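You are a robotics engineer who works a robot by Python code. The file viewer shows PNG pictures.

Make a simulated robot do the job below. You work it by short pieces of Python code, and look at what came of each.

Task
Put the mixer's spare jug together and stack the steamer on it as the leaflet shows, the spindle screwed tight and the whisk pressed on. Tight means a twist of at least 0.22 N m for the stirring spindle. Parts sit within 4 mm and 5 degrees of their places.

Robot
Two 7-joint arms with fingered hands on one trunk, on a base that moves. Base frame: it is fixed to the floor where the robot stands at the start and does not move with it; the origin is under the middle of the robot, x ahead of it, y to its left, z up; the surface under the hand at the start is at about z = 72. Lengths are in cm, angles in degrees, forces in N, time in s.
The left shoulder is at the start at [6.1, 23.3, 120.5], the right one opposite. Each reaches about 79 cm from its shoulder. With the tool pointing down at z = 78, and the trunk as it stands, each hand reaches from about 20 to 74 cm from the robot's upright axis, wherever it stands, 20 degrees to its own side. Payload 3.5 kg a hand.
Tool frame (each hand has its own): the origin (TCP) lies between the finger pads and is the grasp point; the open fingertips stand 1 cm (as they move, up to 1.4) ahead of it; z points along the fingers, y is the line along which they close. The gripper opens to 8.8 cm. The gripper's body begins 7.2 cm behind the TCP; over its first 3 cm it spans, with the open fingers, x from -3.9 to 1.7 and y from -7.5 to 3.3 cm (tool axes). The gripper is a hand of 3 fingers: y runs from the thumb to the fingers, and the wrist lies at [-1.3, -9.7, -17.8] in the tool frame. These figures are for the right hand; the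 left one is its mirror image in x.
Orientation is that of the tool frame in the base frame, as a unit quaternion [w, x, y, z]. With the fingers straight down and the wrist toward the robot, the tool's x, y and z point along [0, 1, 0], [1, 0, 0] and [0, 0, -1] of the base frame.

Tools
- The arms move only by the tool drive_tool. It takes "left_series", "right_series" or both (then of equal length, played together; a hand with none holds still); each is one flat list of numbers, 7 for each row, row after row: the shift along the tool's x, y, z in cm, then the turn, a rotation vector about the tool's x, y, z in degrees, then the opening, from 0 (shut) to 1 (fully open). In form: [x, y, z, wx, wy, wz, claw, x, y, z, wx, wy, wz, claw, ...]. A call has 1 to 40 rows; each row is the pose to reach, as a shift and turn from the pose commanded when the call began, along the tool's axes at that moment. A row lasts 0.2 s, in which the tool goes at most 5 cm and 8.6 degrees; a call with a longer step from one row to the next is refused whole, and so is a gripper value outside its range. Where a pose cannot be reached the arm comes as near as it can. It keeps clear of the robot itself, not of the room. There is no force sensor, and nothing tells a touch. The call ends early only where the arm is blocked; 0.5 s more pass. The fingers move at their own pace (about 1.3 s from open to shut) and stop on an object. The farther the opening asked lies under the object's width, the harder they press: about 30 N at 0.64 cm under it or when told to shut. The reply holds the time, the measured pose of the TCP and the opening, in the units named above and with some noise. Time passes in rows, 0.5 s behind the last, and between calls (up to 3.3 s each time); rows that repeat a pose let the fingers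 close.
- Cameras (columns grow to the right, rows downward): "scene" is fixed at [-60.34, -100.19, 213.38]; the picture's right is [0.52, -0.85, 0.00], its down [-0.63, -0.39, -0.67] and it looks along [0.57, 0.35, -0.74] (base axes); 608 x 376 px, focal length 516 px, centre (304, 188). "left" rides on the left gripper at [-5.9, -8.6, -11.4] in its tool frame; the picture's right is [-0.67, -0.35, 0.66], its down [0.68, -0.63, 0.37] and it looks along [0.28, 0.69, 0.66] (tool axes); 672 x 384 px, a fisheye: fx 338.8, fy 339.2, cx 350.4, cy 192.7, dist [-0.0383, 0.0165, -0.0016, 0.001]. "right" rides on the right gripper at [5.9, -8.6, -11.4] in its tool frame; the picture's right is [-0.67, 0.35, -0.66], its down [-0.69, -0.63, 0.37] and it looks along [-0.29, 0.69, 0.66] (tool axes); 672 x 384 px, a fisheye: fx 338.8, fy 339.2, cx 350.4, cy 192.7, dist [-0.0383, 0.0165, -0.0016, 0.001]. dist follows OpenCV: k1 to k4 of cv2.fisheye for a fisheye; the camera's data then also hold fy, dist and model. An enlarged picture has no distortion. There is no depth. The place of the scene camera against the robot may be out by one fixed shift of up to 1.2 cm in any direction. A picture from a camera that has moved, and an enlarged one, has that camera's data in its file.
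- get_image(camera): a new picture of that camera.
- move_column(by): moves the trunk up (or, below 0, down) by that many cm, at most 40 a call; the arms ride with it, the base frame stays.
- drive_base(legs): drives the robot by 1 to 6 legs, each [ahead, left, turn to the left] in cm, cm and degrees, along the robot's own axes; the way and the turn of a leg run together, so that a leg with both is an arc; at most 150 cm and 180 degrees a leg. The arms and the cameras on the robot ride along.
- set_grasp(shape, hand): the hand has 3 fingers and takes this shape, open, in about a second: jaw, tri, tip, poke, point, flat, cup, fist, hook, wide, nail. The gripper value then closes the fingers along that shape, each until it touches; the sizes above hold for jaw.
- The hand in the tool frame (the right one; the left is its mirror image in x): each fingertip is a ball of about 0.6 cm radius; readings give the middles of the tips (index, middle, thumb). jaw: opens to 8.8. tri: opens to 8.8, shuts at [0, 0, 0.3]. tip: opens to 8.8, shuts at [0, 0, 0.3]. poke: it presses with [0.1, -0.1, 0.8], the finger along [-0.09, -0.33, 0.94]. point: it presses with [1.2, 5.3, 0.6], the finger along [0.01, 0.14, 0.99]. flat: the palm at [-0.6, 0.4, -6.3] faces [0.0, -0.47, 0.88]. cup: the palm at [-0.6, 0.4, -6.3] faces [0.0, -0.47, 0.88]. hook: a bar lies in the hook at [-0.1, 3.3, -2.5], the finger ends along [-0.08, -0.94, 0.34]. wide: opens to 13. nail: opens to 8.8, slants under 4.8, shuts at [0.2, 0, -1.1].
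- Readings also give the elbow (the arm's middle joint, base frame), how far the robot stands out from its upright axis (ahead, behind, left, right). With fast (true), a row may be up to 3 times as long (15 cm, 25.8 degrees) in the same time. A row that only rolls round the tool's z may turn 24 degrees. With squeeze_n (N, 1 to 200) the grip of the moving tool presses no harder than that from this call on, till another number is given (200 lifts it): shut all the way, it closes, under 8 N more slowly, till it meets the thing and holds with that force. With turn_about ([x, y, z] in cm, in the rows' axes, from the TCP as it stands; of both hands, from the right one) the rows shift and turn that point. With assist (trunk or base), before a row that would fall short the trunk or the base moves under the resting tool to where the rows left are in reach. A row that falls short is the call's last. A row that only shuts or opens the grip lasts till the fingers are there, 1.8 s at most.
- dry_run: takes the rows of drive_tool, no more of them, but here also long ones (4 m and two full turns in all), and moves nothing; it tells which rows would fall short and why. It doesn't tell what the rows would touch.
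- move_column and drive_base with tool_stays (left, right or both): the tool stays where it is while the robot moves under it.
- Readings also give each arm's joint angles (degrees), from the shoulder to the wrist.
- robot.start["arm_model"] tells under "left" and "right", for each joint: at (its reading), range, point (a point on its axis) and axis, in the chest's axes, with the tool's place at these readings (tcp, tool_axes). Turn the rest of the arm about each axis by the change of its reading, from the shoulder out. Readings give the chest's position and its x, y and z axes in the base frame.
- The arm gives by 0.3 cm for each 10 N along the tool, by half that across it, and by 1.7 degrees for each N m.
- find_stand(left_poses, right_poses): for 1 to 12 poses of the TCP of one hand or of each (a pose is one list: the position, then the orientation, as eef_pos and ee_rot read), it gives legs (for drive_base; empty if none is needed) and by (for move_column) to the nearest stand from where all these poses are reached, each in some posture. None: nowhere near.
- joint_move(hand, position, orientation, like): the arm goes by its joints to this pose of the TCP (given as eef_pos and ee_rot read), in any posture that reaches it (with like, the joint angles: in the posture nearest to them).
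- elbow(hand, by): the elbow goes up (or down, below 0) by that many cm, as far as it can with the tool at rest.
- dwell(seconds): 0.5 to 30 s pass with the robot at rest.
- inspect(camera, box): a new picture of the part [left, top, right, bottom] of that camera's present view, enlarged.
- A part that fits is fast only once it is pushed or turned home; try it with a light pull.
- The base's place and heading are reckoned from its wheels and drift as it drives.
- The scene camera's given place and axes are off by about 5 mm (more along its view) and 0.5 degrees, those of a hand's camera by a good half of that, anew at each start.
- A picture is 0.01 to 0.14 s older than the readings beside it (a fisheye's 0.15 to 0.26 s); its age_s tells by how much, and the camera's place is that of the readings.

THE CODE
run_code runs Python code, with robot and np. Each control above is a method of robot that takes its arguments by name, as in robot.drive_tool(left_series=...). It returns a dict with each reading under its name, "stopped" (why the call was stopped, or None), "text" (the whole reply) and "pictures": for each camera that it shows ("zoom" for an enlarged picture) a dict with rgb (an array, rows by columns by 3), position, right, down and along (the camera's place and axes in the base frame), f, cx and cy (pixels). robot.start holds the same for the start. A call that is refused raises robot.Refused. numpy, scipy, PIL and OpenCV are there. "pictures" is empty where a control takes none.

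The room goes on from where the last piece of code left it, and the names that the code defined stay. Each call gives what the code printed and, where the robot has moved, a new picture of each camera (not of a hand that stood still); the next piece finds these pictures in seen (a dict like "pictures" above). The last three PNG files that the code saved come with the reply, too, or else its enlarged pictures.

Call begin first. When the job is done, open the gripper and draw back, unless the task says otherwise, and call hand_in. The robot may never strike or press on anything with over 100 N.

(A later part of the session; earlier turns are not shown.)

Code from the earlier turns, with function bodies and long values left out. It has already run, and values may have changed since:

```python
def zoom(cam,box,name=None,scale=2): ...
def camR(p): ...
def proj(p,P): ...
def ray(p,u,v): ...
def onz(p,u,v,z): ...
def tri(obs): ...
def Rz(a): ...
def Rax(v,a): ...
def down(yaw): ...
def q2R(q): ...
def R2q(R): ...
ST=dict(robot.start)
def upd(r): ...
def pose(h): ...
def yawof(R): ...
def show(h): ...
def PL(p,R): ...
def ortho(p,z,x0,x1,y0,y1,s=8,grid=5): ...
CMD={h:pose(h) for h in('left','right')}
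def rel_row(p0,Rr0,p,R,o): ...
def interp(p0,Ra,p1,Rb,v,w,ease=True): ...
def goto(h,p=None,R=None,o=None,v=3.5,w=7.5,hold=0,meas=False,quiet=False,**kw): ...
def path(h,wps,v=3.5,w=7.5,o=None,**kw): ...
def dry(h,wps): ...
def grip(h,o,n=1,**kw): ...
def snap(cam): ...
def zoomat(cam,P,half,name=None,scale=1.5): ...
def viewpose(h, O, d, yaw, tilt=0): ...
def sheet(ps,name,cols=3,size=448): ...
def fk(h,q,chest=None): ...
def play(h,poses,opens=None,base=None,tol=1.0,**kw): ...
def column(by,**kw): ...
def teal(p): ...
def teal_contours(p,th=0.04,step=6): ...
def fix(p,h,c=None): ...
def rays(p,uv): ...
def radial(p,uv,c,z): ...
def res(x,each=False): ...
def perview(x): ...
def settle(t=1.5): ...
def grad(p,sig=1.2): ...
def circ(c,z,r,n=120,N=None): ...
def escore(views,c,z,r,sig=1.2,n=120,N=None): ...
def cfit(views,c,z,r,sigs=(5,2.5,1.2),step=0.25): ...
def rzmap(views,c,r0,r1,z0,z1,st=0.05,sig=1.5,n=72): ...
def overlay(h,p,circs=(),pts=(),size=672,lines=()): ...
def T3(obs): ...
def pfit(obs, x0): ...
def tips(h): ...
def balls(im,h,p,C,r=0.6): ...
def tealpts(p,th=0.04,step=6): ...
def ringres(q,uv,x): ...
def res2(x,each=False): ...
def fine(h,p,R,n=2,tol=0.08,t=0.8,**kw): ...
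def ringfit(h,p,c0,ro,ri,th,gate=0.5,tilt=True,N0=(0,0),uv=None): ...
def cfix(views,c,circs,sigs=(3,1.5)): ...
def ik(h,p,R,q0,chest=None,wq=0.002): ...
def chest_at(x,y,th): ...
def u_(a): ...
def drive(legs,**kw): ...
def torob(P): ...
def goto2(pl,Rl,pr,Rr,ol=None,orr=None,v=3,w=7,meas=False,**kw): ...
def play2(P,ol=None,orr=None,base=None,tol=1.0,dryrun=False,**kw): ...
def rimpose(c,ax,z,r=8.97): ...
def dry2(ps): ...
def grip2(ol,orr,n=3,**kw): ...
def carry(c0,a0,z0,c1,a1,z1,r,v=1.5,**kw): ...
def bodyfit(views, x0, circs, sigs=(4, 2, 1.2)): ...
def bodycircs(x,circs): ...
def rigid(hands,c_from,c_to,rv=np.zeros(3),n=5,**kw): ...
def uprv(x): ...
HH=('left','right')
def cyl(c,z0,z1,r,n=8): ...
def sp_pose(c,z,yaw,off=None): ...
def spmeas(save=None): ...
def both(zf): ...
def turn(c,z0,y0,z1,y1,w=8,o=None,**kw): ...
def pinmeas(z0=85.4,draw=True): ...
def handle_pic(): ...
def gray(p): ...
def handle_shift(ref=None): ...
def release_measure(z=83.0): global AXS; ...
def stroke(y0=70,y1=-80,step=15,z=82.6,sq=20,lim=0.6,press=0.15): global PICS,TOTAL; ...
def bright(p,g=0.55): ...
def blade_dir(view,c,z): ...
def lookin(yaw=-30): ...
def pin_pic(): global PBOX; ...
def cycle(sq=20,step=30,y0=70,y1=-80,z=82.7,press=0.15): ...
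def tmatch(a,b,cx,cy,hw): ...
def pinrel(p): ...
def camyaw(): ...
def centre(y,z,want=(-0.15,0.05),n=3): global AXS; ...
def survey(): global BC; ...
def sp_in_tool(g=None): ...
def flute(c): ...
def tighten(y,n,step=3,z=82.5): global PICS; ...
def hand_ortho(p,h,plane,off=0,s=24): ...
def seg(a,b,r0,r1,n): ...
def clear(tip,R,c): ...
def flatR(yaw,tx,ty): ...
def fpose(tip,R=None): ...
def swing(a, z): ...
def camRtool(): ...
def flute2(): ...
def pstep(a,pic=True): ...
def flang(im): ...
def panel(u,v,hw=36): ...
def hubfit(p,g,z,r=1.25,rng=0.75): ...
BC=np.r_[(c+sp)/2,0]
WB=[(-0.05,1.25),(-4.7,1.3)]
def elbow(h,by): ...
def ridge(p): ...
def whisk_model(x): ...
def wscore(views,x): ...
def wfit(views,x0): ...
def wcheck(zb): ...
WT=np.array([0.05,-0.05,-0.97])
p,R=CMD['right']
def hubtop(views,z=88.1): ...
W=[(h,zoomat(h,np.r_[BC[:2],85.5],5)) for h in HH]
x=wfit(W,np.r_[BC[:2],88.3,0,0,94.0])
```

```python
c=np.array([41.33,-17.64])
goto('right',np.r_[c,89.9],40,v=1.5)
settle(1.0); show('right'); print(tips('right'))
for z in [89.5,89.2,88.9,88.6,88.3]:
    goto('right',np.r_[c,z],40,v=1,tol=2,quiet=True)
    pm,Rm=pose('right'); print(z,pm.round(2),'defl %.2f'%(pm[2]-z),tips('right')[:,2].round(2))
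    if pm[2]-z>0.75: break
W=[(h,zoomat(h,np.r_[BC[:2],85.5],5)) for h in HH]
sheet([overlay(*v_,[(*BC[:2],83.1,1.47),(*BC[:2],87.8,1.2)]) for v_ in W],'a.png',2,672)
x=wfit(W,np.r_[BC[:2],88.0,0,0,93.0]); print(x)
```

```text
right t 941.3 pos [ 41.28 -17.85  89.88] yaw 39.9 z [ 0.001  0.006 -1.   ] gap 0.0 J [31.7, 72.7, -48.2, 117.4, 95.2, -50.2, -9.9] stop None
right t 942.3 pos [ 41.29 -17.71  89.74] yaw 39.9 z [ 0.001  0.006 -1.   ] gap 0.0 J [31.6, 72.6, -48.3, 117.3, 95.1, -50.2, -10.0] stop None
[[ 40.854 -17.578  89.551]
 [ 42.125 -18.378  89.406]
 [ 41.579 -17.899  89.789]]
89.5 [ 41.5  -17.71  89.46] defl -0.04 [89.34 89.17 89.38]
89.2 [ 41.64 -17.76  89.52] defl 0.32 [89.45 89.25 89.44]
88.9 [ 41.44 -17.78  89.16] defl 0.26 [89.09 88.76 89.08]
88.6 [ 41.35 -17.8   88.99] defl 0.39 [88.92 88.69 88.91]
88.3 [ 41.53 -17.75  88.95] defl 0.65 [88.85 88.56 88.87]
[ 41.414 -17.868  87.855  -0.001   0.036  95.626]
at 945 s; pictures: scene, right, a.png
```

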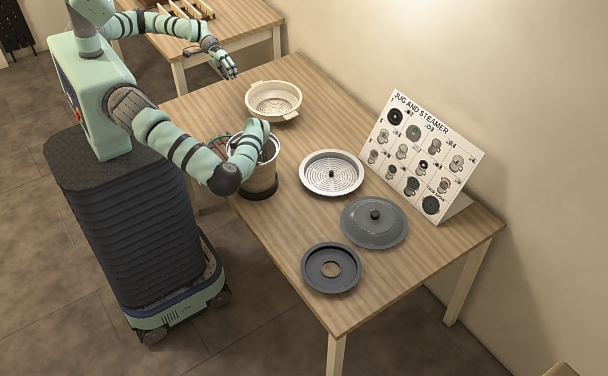

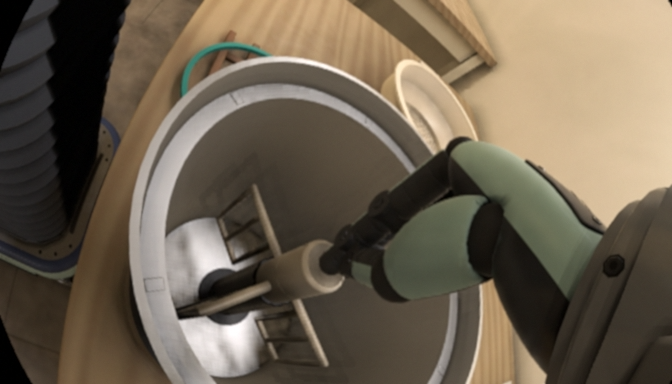

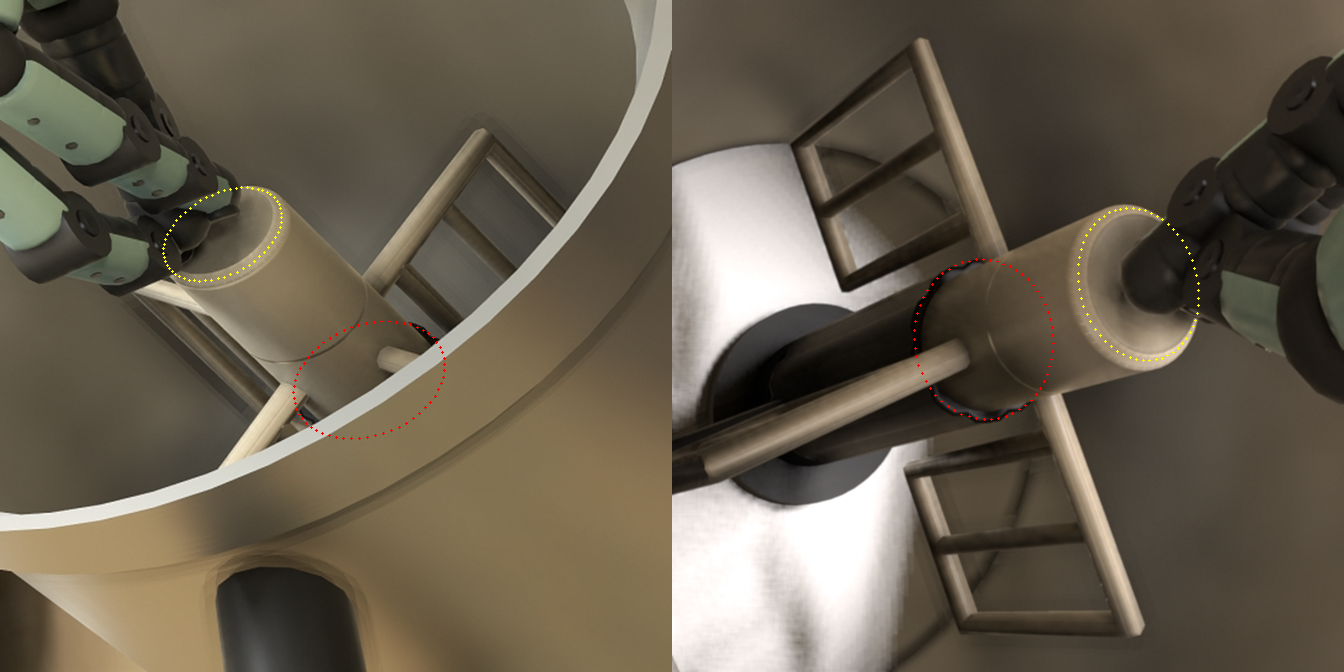

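```python
for z in [88.1,87.95]:
    goto('right',np.r_[c,z],40,v=1,tol=2,quiet=True)
    pm,Rm=pose('right'); print(z,pm.round(2),'defl %.2f'%(pm[2]-z),tips('right')[:,2].round(2))
W=[(h,zoomat(h,np.r_[BC[:2],85.5],5)) for h in HH]
x=wfit(W,np.r_[BC[:2],87.9,0,0,95.0]); print(x)
goto('right',np.r_[c,92.5],40,v=1.5)
grip('right',0.42,2)
settle(1.5)
W=[(h,zoomat(h,np.r_[BC[:2],85.5],5)) for h in HH]
x=wfit(W,np.r_[BC[:2],87.9,0,0,95.0]); print(x); print(cfit(W,BC[:2],87.8,1.25))
sheet([overlay(*v_,[(*BC[:2],83.1,1.47),(*BC[:2],87.8,1.2)]) for v_ in W]+[overlay(*v_) for v_ in W],'a.png',2,672)
```

```text
88.1 [ 41.58 -17.67  88.75] defl 0.65 [88.65 88.55 88.7 ]
87.95 [ 41.59 -17.67  88.73] defl 0.78 [88.62 88.53 88.68]
[ 41.415 -17.786  87.707  -0.012   0.018  96.59 ]
right t 947.9 pos [ 41.4  -17.65  92.4 ] yaw 39.9 z [ 0.002 -0.001 -1.   ] gap 0.0 J [34.0, 75.3, -47.3, 120.0, 97.6, -52.2, -7.1] stop None
right t 949.2 pos [ 41.39 -17.65  92.36] yaw 39.9 z [ 0.  0. -1.] gap 3.57 J [34.0, 75.2, -47.4, 120.0, 97.7, -52.1, -7.2] stop None
[ 41.263 -17.768  87.905  -0.025   0.012  97.606]
(array([ 41.237, -17.745,  87.795,   1.323]), 0.4702232927643071)
at 951 s; pictures: scene, right, a.png
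```

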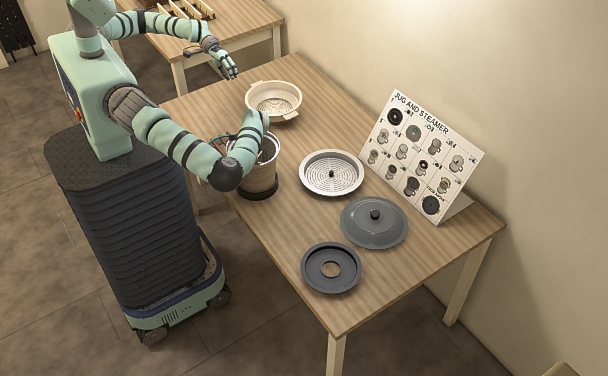

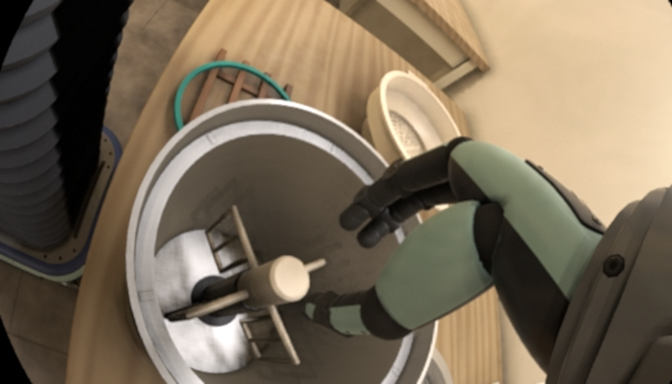

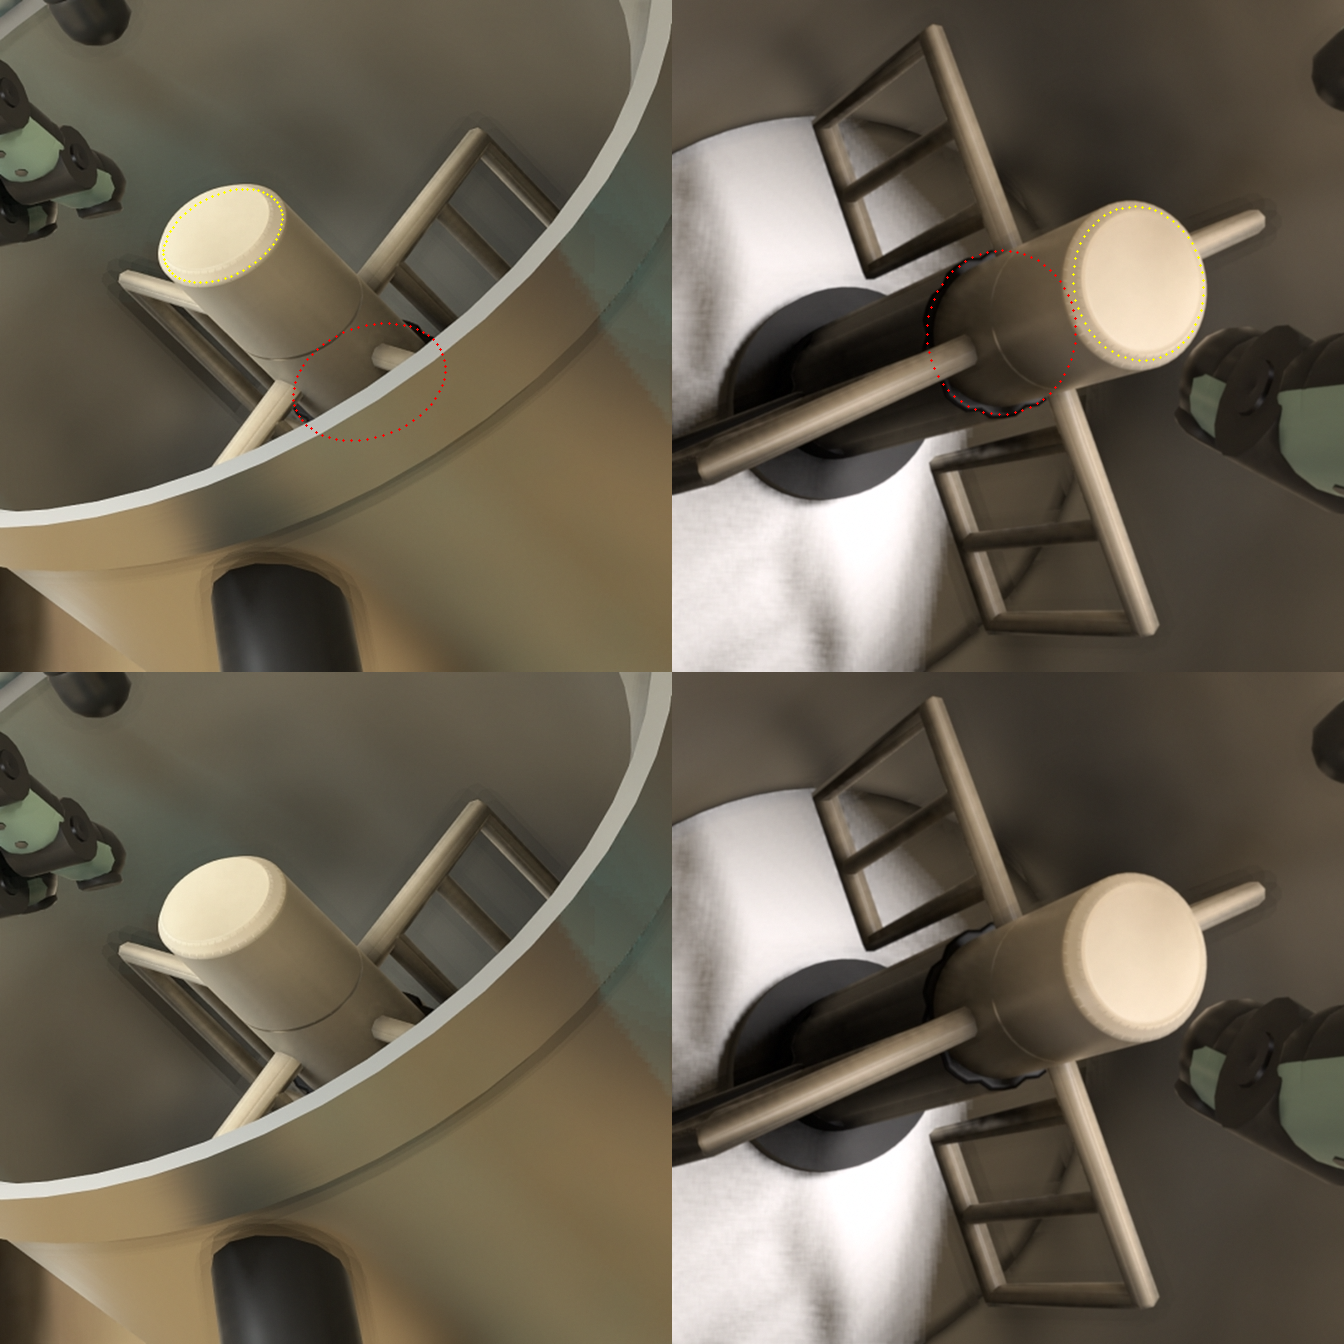

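```python
R=down(20); goto('right',np.r_[BC[:2],100]+R@[-4,3,0],R); settle(1.5)
v=('right',zoomat('right',np.r_[BC[:2],80],8))
vl=('left',zoomat('left',np.r_[BC[:2],85.5],5))
x=wfit([v,vl],np.r_[BC[:2],87.85,0,0,97.0]); print(x)
a=blade_dir(v,BC[:2],76.1); print(a)
o1=ortho(fix(v[1],'right'),76.5,BC[0]-8,BC[0]+8,BC[1]-8,BC[1]+8,40,2)
sheet([overlay(*v,lines=whisk_model(x)+[np.r_[BC[:2],76.9]+np.outer([-5.5,5.5],u_(4))],size=800),overlay(*v,size=800)],'a.png',2,800)
```

```text
right t 952.2 pos [ 45.41 -20.64 100.05] yaw 20.0 z [ 0.003 -0.002 -1.   ] gap 3.57 J [44.2, 78.7, -45.3, 121.3, 92.4, -58.4, 23.8] stop None
[ 41.331 -17.641  88.002  -0.025   0.025  96.864]
1.5
at 954 s; pictures: scene, right, a.png
```

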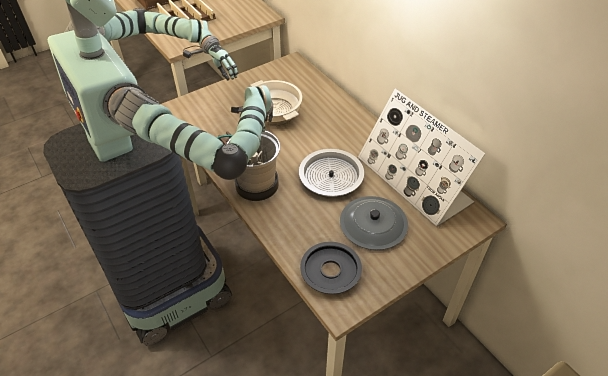

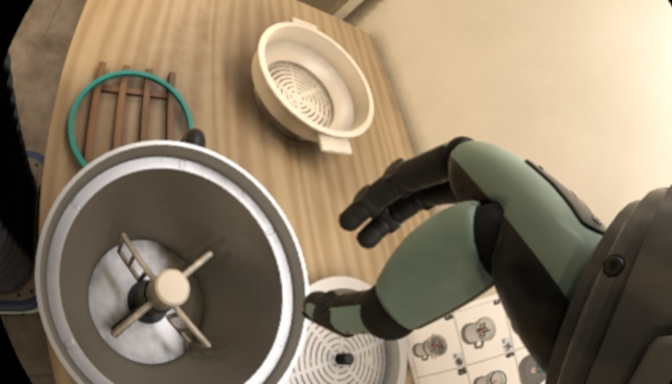

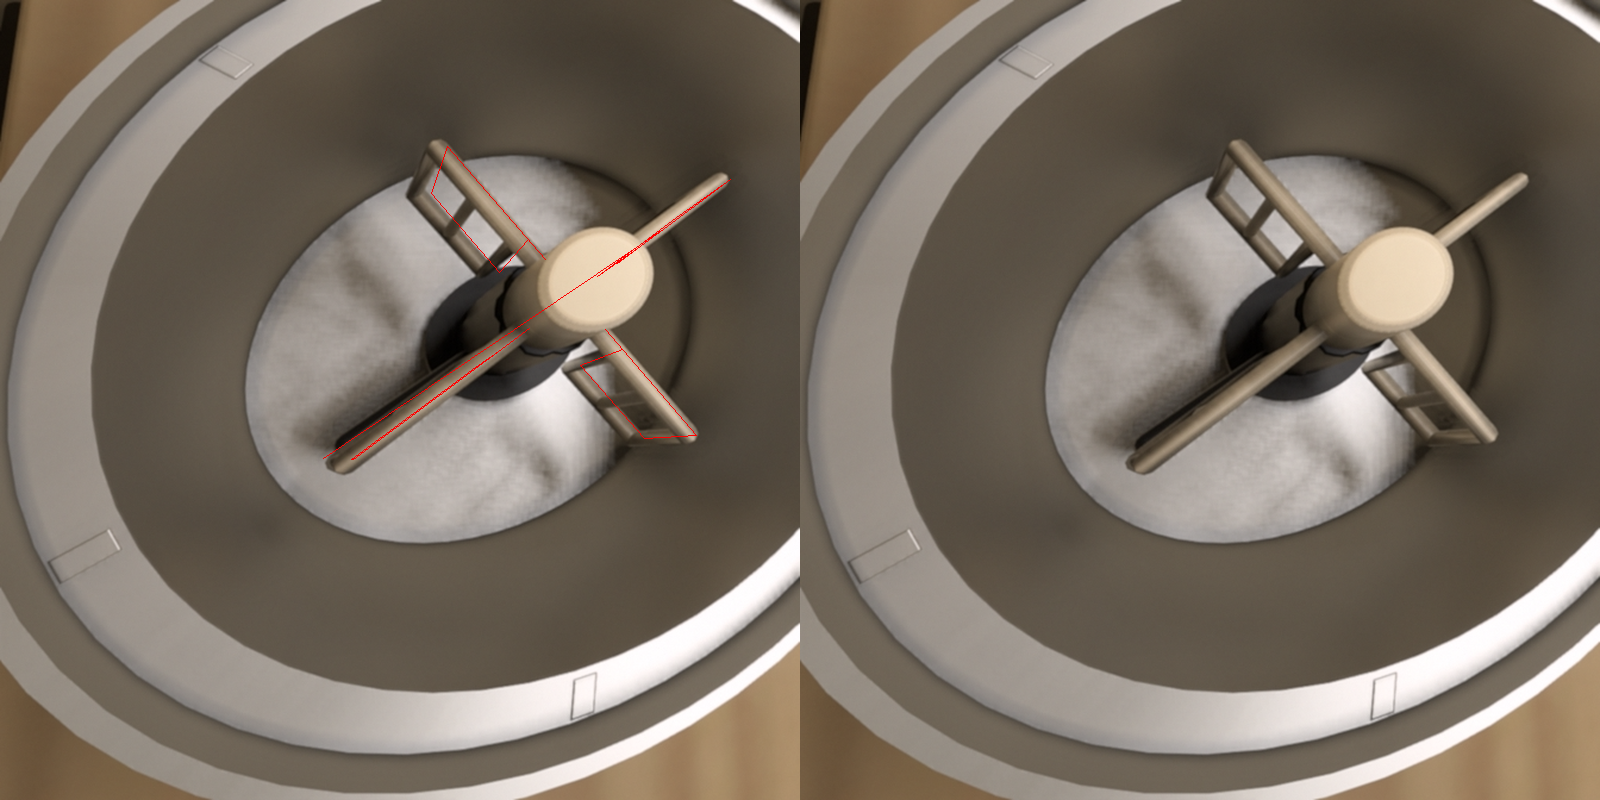

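```python
R=down(40); hc=np.array([41.28,-17.75])
pg=np.r_[hc,86.9]+R@[0.15,0,0]
goto('right',pg+[0,0,5.5],R,o=0.45)
goto('right',pg,R,v=1.5); settle(1.0); show('right')
grip('right',0.1,3,squeeze_n=5)
settle(1.0)
def wlook():
    W=[(h,zoomat(h,np.r_[BC[:2],85.5],5)) for h in HH]
    x=wfit(W,np.r_[BC[:2],87.9,0,0,96.0]); print('whisk',x,'tcp',pose('right')[0]); return W
W0=wlook()
goto('right',pg+[0,0,0.2],R,v=1); settle(1.0)
W1=wlook()
goto('right',pg+[0,0,0.4],R,v=1); settle(1.0)
W2=wlook()
sheet([overlay(*v_,[(*BC[:2],83.1,1.47),(*BC[:2],87.8,1.2)]) for v_ in W0+W2],'a.png',2,672)
```

```text
right t 955.0 pos [ 41.18 -17.85  92.29] yaw 39.8 z [ 0.004  0.    -1.   ] gap 3.88 J [33.7, 75.8, -47.6, 120.5, 97.0, -51.0, -7.2] stop None
right t 956.7 pos [ 41.38 -17.72  86.79] yaw 39.8 z [ 0.005  0.002 -1.   ] gap 3.88 J [29.7, 69.9, -50.2, 114.4, 91.2, -47.3, -12.2] stop None
right t 957.7 pos [ 41.4  -17.72  86.81] yaw 39.8 z [ 0.004  0.    -1.   ] gap 3.88 J [29.8, 69.9, -50.2, 114.4, 91.2, -47.3, -12.1] stop None
right t 958.8 pos [ 41.39 -17.73  86.8 ] yaw 39.8 z [ 0.004  0.    -1.   ] gap 2.21 J [29.7, 69.9, -50.2, 114.4, 91.2, -47.3, -12.2] stop None
whisk [ 41.221 -17.772  87.879  -0.034   0.054  96.107] tcp [ 41.4  -17.72  86.8 ]
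right t 960.5 pos [ 41.25 -17.77  86.82] yaw 39.8 z [ 0.004  0.    -1.   ] gap 2.22 J [29.8, 70.0, -50.2, 114.5, 91.3, -47.4, -12.1] stop None
whisk [ 41.208 -17.798  87.842  -0.006   0.043  96.133] tcp [ 41.25 -17.77  86.83]
right t 961.9 pos [ 41.37 -17.65  86.87] yaw 39.8 z [ 0.004  0.    -1.   ] gap 2.09 J [30.0, 70.0, -50.2, 114.7, 91.1, -47.6, -11.6] stop None
whisk [ 41.503 -17.812  87.876   0.011   0.038  95.937] tcp [ 41.37 -17.63  86.89]
at 963 s; pictures: scene, right, a.png
```

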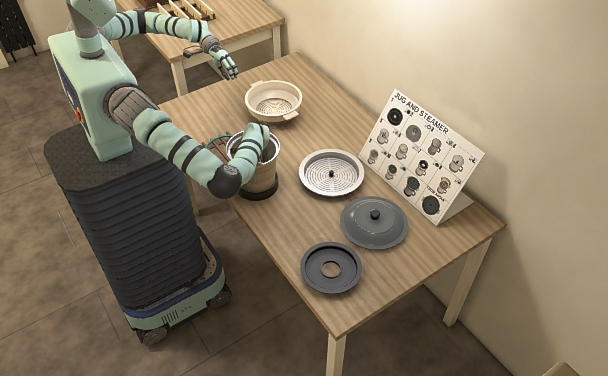

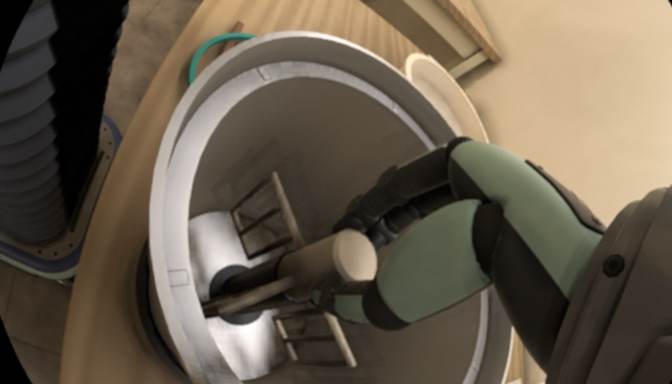

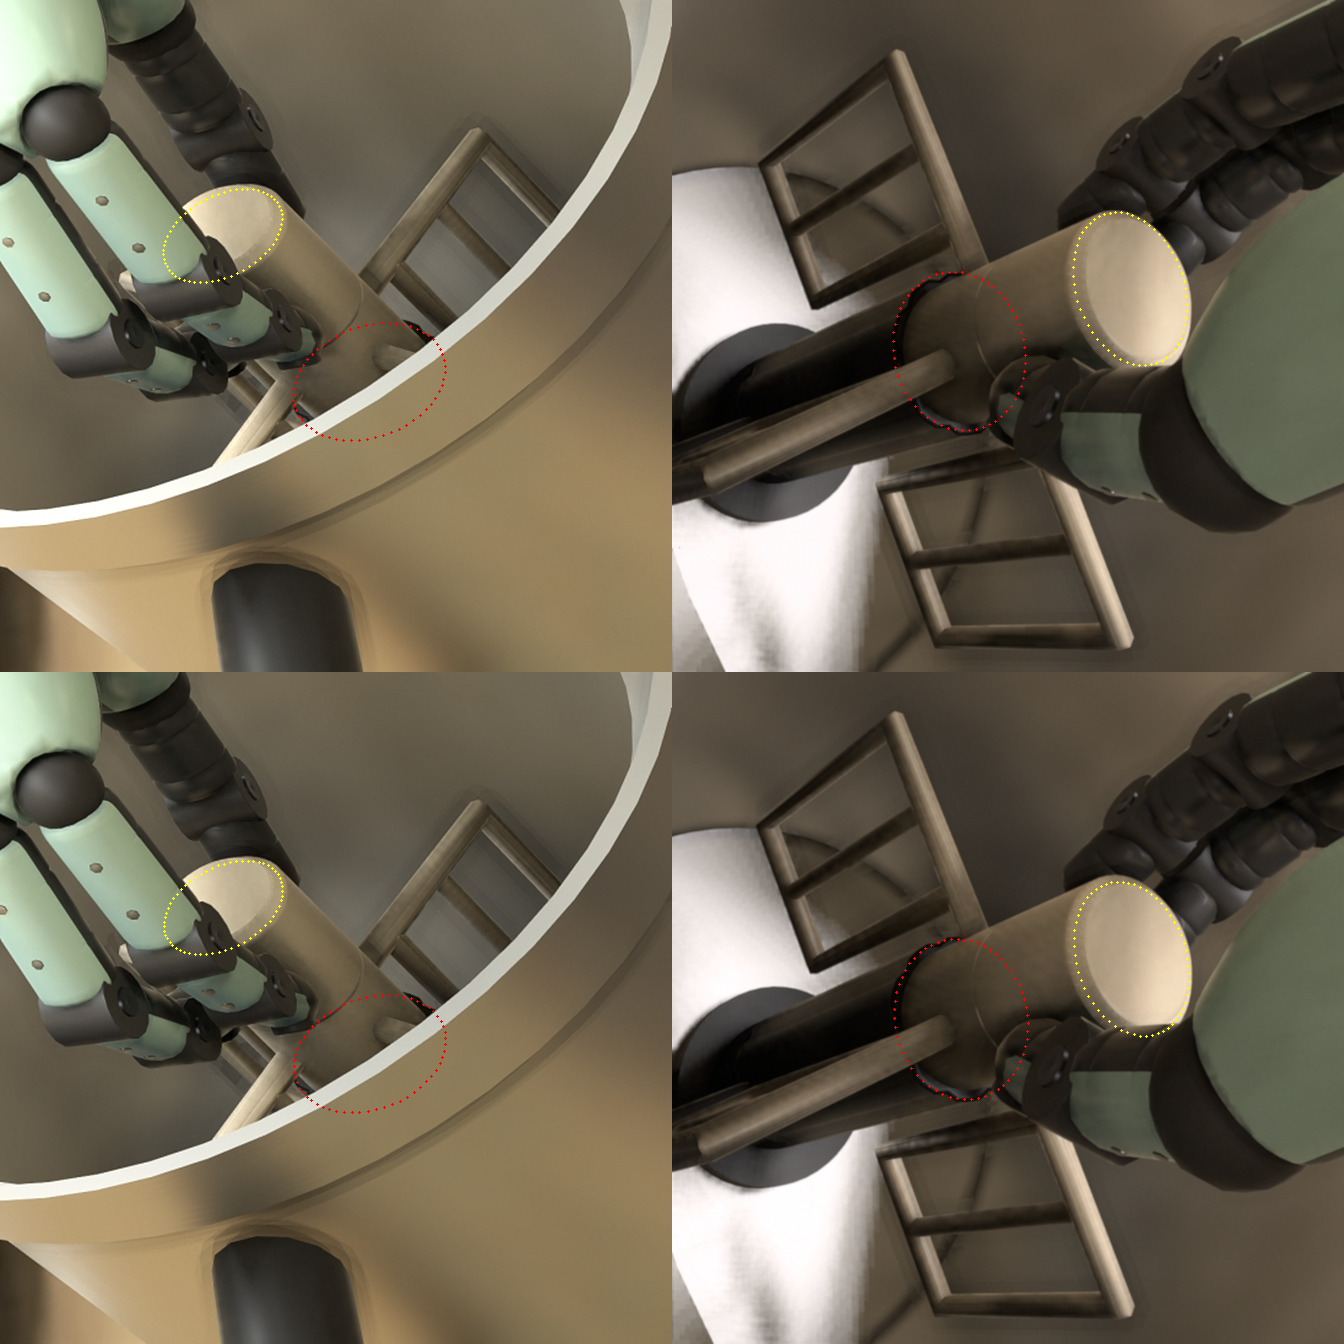

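```python
goto('right',pg+[0,0,-0.35],R,v=1); settle(0.5)
goto('right',pg,R,v=1)
grip('right',0.45,3)
goto('right',pg+[0,0,7],R,v=2); settle(1.0)
W3=wlook()
print(ST.keys())
```

```text
right t 963.4 pos [ 41.24 -17.68  86.74] yaw 39.7 z [ 0.007  0.001 -1.   ] gap 2.14 J [29.8, 69.6, -50.3, 114.0, 91.1, -47.3, -12.3] stop None
right t 964.5 pos [ 41.24 -17.71  86.85] yaw 39.6 z [ 0.006 -0.001 -1.   ] gap 2.14 J [29.9, 69.8, -50.3, 114.3, 91.1, -47.5, -11.9] stop None
right t 966.2 pos [ 41.25 -17.71  86.85] yaw 39.6 z [ 0.006 -0.001 -1.   ] gap 3.89 J [29.9, 69.8, -50.3, 114.3, 91.1, -47.4, -11.9] stop None
right t 967.7 pos [ 41.21 -17.81  93.94] yaw 39.6 z [ 0.006 -0.001 -1.   ] gap 3.89 J [35.3, 77.3, -47.2, 121.7, 98.8, -51.9, -6.0] stop None
whisk [ 41.259 -17.771  87.897  -0.02    0.027  97.372] tcp [ 41.22 -17.8   93.9 ]
dict_keys(['stopped', 'text', 'clock', 'left_eef_pos', 'left_ee_rot', 'left_finger_gap', 'left_shape', 'left_fingertips', 'left_joint angles', 'left_elbow', 'right_eef_pos', 'right_ee_rot', 'right_finger_gap', 'right_shape', 'right_fingertips', 'right_joint angles', 'right_elbow', 'trunk travel left (down, up)', 'robot x, y, heading', 'stands out', 'chest position', 'chest axes', 'pictures', 'arm_model', "left joints allow a turn about the tool's z of", 'left hand out of reach, approached as far as the arm can', "right joints allow a turn about the tool's z of", 'right hand out of reach, approached as far as the arm can'])
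at 969 s; pictures: scene, right, 1461_zoom.png, 1463_zoom.png
```

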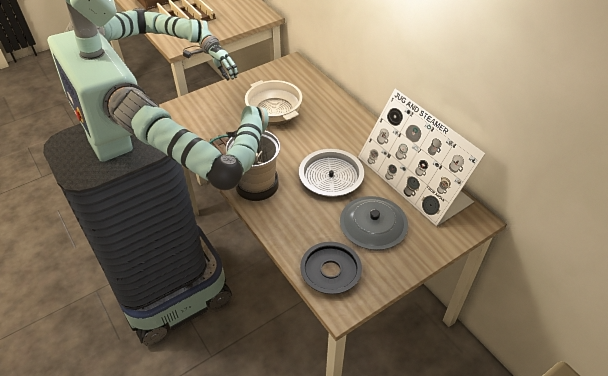

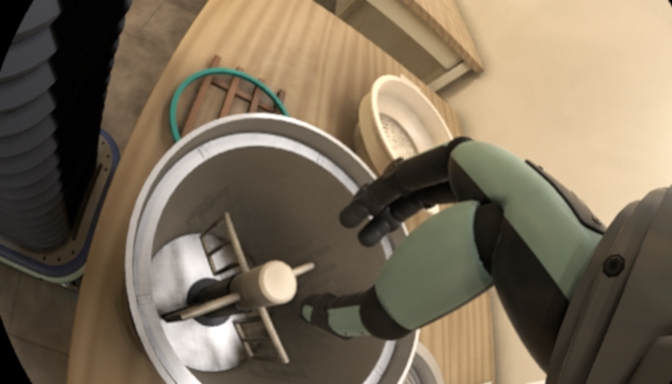

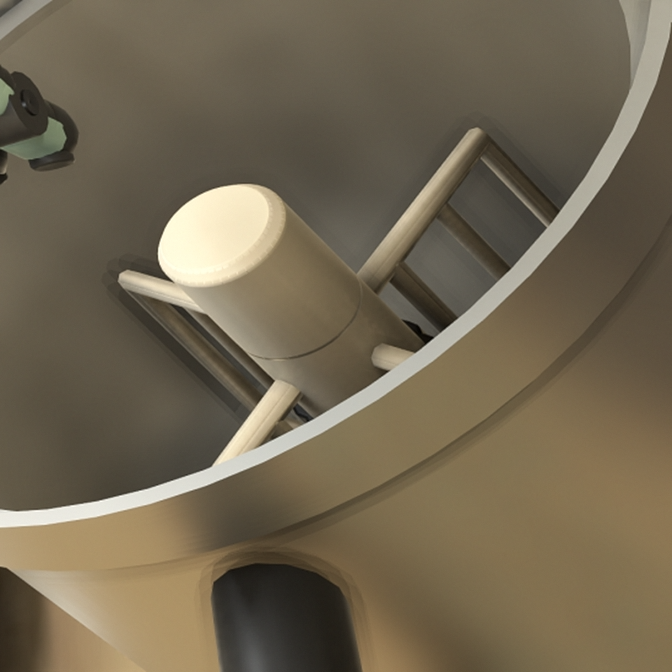

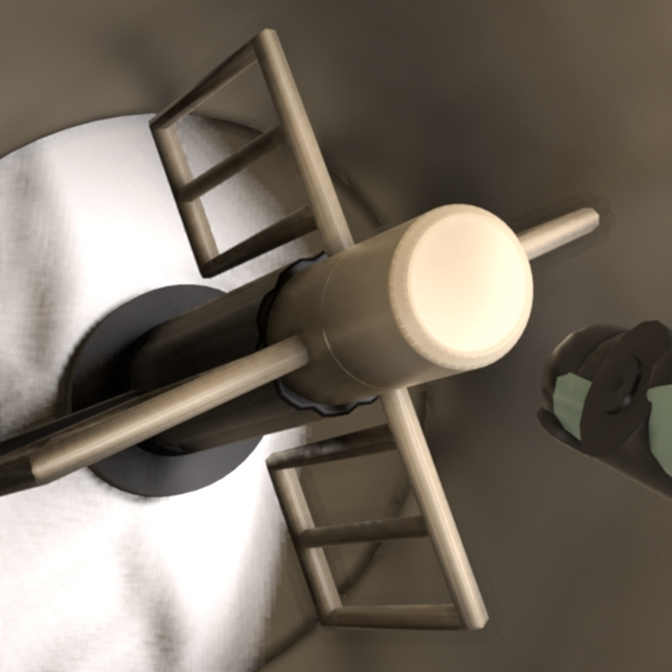

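```python
RC=np.array([49.2,2.0,73.78])
goto('right',np.r_[BC[:2],101],40)
pl,Rl=viewpose('left',RC,33,-40,0); print(pl)
goto('left',pl+[0,0,8],Rl,meas=True,o=0.3)
goto('left',pl,Rl); settle(1.5)
VR=[(h,zoomat(h,RC,11)) for h in HH]
for h,p in VR: print(h,ringfit(h,p,RC,8.68,8.04,0.56,gate=1.0,tilt=False))
o1=ortho(fix(VR[0][1],'left'),73.22,RC[0]-13,RC[0]+13,RC[1]-13,RC[1]+13,30,2)
print(type(o1))
sheet([overlay(*VR[0],size=780),o1],'a.png',2,780)
```

```text
right t 970.1 pos [ 41.31 -17.81 101.04] yaw 39.6 z [ 0.006 -0.001 -1.   ] gap 3.89 J [42.4, 83.5, -43.6, 125.6, 109.9, -57.4, -2.0] stop None
[48.601 11.068 91.824]
left t 972.8 pos [48.56 11.13 99.88] yaw -39.9 z [ 0.001 -0.002 -1.   ] gap 2.54 J [56.2, 42.9, -62.4, 143.9, 77.6, -127.0, 125.9] stop None
left t 974.2 pos [48.41 11.14 91.82] yaw -40.1 z [ 0.004  0.002 -1.   ] gap 2.54 J [45.3, 41.7, -69.8, 136.9, 54.0, -113.3, 114.1] stop None
left (array([49.431,  2.238, 73.967,  0.   ,  0.   ]), 1490, 0.025)
right (array([49.415,  2.255, 73.865,  0.   ,  0.   ]), 988, 0.027)
<class 'PIL.Image.Image'>
at 976 s; pictures: scene, right, left, a.png
```

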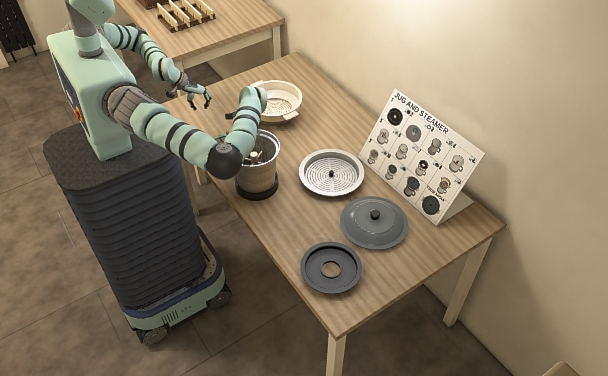

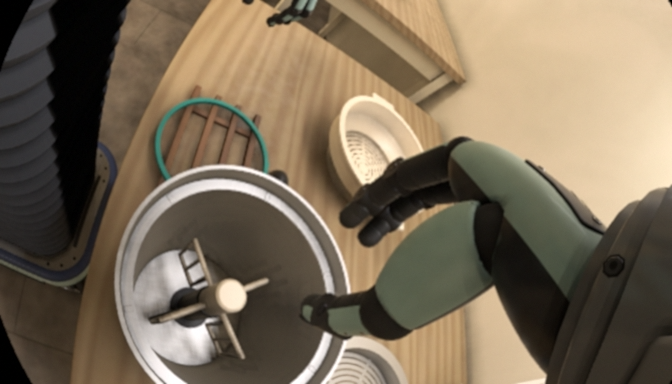

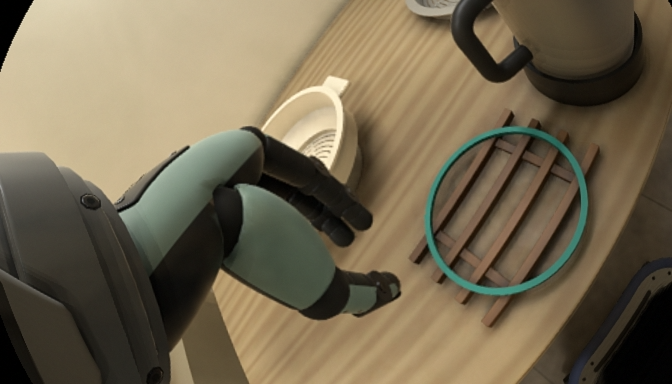

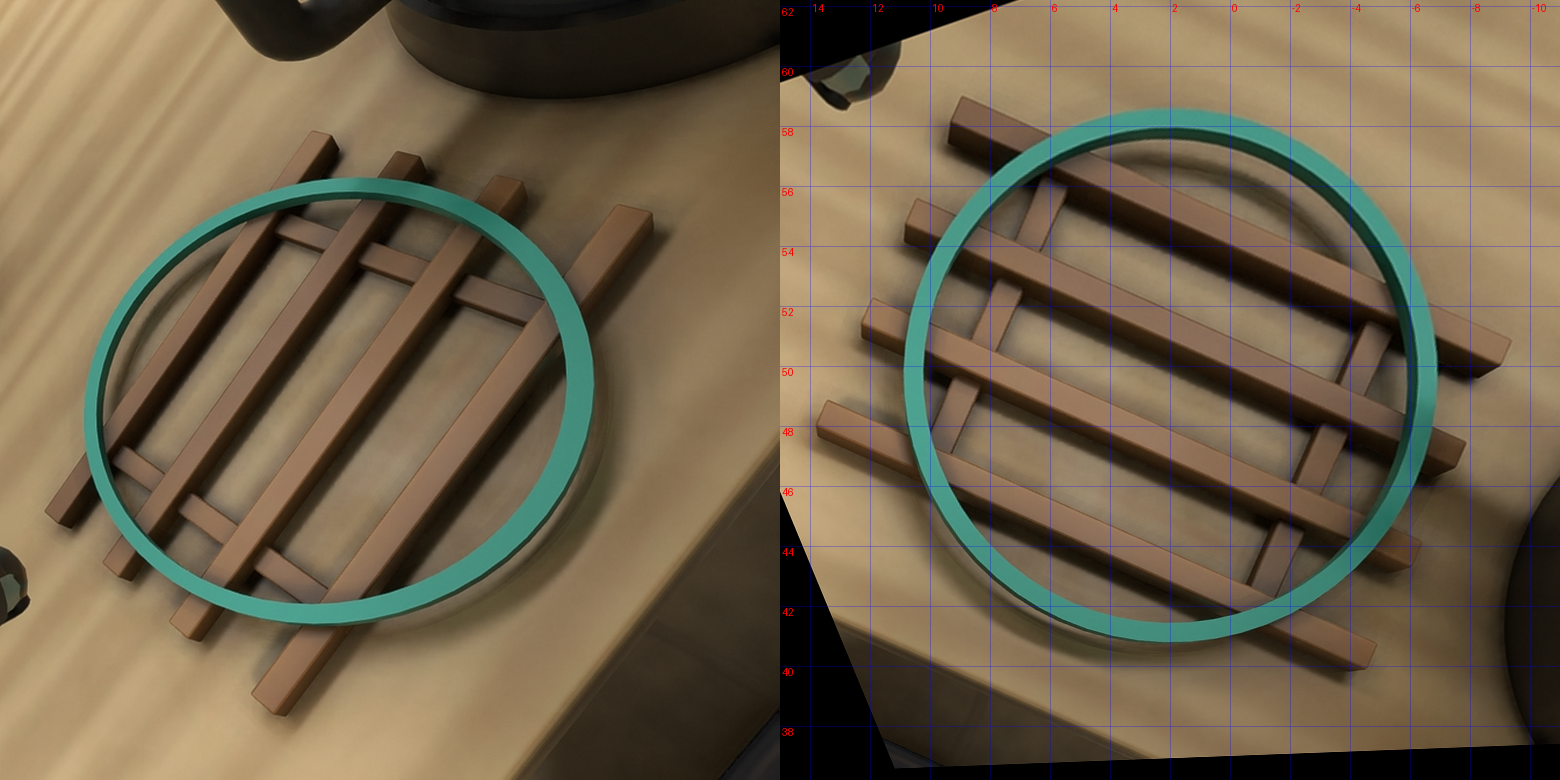

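```python
print([j['range'] for j in robot.start['arm_model']['left']['joints']] if 'joints' in robot.start['arm_model']['left'] else robot.start['arm_model']['left'])
RC=np.array([49.42,2.25,73.82])
for yaw in (-25,-40):
    pg=np.r_[RC[:2],73.85]+8.36*u_(yaw)
    print(yaw,pg); dry('left',[(pg+[0,0,8],down(yaw)),(pg,down(yaw)),(pg+[0,0,24],down(yaw))])
print(ST['left_elbow'],ST['right_elbow'],ST['stands out'],ST['trunk travel left (down, up)'])
```

```text
{'at': [104.35, 30.55, -65.55, 100.68, 107.41, -120.79, 130.17], 'range': [[-66.0, 170.0], [-23.0, 147.0], [-147.0, 147.0], [2.0, 144.0], [-164.0, 164.0], [-164.0, 164.0], [-172.0, 172.0]], 'point': [[3.76, 17.49, 0.07], [5.69, 23.5, 2.44], [14.2, 24.85, 5.16], [34.34, 25.18, 11.99], [36.38, 16.02, 13.97], [34.91, -3.24, 16.2], [38.64, -3.25, 12.16]], 'axis': [[0.0004, -0.9558, -0.294], [-0.2497, -0.2848, 0.9255], [-0.942, -0.1498, -0.3003], [0.3201, -0.1326, -0.938], [0.0757, 0.9906, -0.1142], [-0.8253, 0.5583, -0.0844], [-0.6799, 0.0016, 0.7333]], 'slides': [False, False, False, False, False, False, False], 'tcp': [46.35, -4.54, -0.51], 'tool_axes': [[-0.0002, 1.0, -0.0023], [0.9948, 0.0004, 0.1017], [0.1017, -0.0023, -0.9948]]}
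-25 [56.997 -1.283 73.85 ]
every row is in reach
left fingertips at the last pose, as now bent (base frame): [[58.4, -2.5, 97.5], [59.0, -1.2, 97.5], [55.1, -0.4, 97.7]]
-40 [55.824 -3.124 73.85 ]
every row is in reach
left fingertips at the last pose, as now bent (base frame): [[56.9, -4.7, 97.5], [57.8, -3.6, 97.5], [54.2, -1.8, 97.7]]
[54.3, 44.1, 106.29] [7.87, -35.07, 121.56] [42.4, 25.9, 45.2, 58.6] [-30.4, 15.1]
at 976 s; pictures: scene
```

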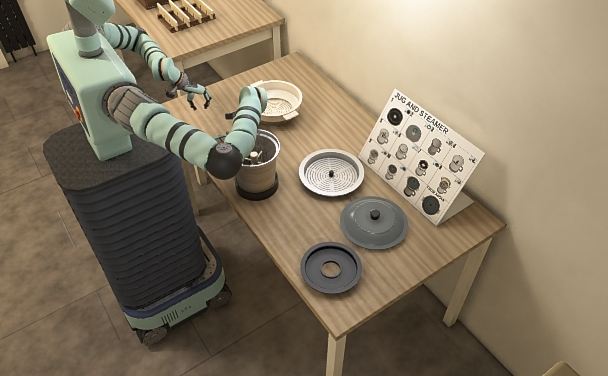

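```python
yaw=-35; R=down(yaw)
pg=np.r_[RC[:2],73.84]+8.42*u_(yaw)+R@[-0.1,0,0]
goto('left',pg+[0,0,12],R,o=0.2)
goto('left',pg+[0,0,2.2],R,v=2.5); settle(1.5); show('left')
V=('left',zoomat('left',RC,10.5)); print(ringfit(*V,RC,8.68,8.04,0.56,gate=1.0,tilt=False))
T=tips('left'); print(T, np.hypot(*(T[:,:2]-RC[:2]).T))
V2=('left',zoomat('left',pg,4))
sheet([overlay(*V),overlay(*V2,pts=list(T-[0,0,2.2]))],'a.png',2,672)
```

```text
left t 977.7 pos [56.19 -2.53 85.98] yaw -34.8 z [-0.002  0.004 -1.   ] gap 1.59 J [54.6, 21.7, -69.9, 96.0, 47.0, -93.2, 101.9] stop None
left t 979.4 pos [56.01 -2.49 75.97] yaw -34.8 z [-0.002  0.004 -1.   ] gap 1.59 J [49.9, 16.6, -77.1, 79.8, 33.0, -75.3, 99.3] stop None
left t 980.9 pos [56.  -2.5 76. ] yaw -34.8 z [ 0.001  0.003 -1.   ] gap 1.59 J [49.9, 16.6, -77.1, 79.8, 33.0, -75.3, 99.3] stop None
(array([49.295,  2.045, 73.886,  0.   ,  0.   ]), 1566, 0.02)
[[56.891 -3.74  75.577]
 [57.779 -2.603 75.551]
 [54.77  -1.728 75.611]] [9.576 9.666 6.667]
at 981 s; pictures: scene, left, a.png
```

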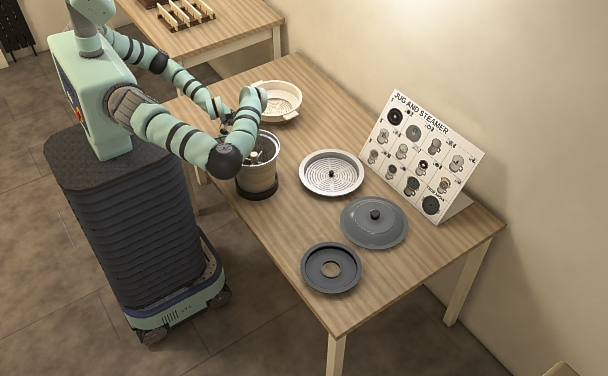

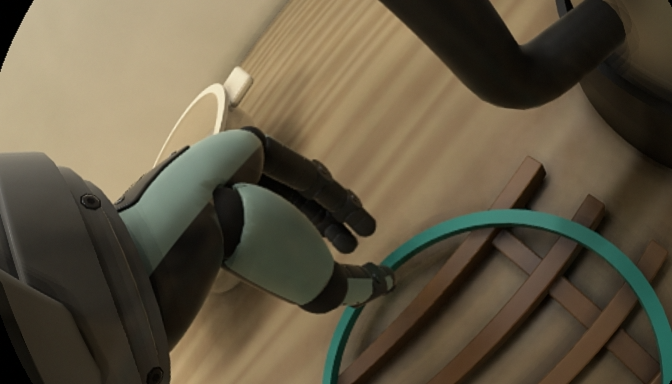

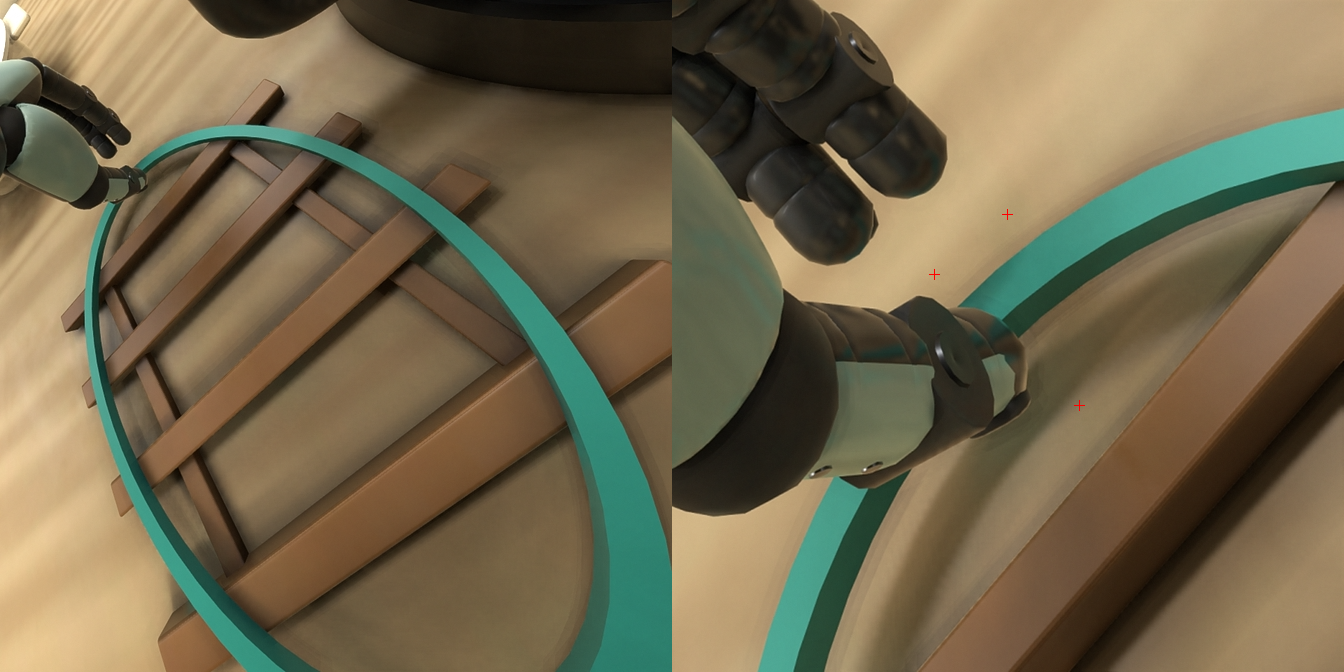

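```python
RC=np.array([49.32,2.08,73.85])
pg2=pg+0.2*u_(yaw)+[0,0,0.13]
goto('left',pg2+[0,0,1.5],R,v=1,o=0.17)
goto('left',pg2,R,v=0.8); settle(1.2); show('left')
T=tips('left'); print(T, np.hypot(*(T[:,:2]-RC[:2]).T))
V=('left',zoomat('left',RC,10.5)); print(ringfit(*V,RC,8.68,8.04,0.56,gate=1.0,tilt=False))
V2=('left',zoomat('left',pg,3.5))
sheet([overlay(*V),overlay(*V2,pts=list(T))],'a.png',2,672)
```

```text
left t 981.4 pos [56.26 -2.69 75.41] yaw -34.8 z [-0.002  0.004 -1.   ] gap 1.46 J [49.9, 15.9, -77.4, 78.0, 32.4, -73.8, 98.8] stop None
left t 982.3 pos [56.33 -2.7  73.97] yaw -34.8 z [ 0.001  0.003 -1.   ] gap 1.43 J [49.9, 14.7, -79.2, 74.5, 30.7, -70.6, 99.2] stop None
left t 983.5 pos [56.31 -2.7  73.99] yaw -34.8 z [ 0.001  0.003 -1.   ] gap 1.43 J [49.9, 14.7, -79.2, 74.5, 30.8, -70.6, 99.2] stop None
[[57.149 -3.928 73.667]
 [57.892 -2.702 73.511]
 [55.08  -1.928 73.601]] [9.868 9.815 7.017]
(array([49.202,  2.092, 73.849,  0.   ,  0.   ]), 1328, 0.02)
at 983 s; pictures: scene, left, a.png
```

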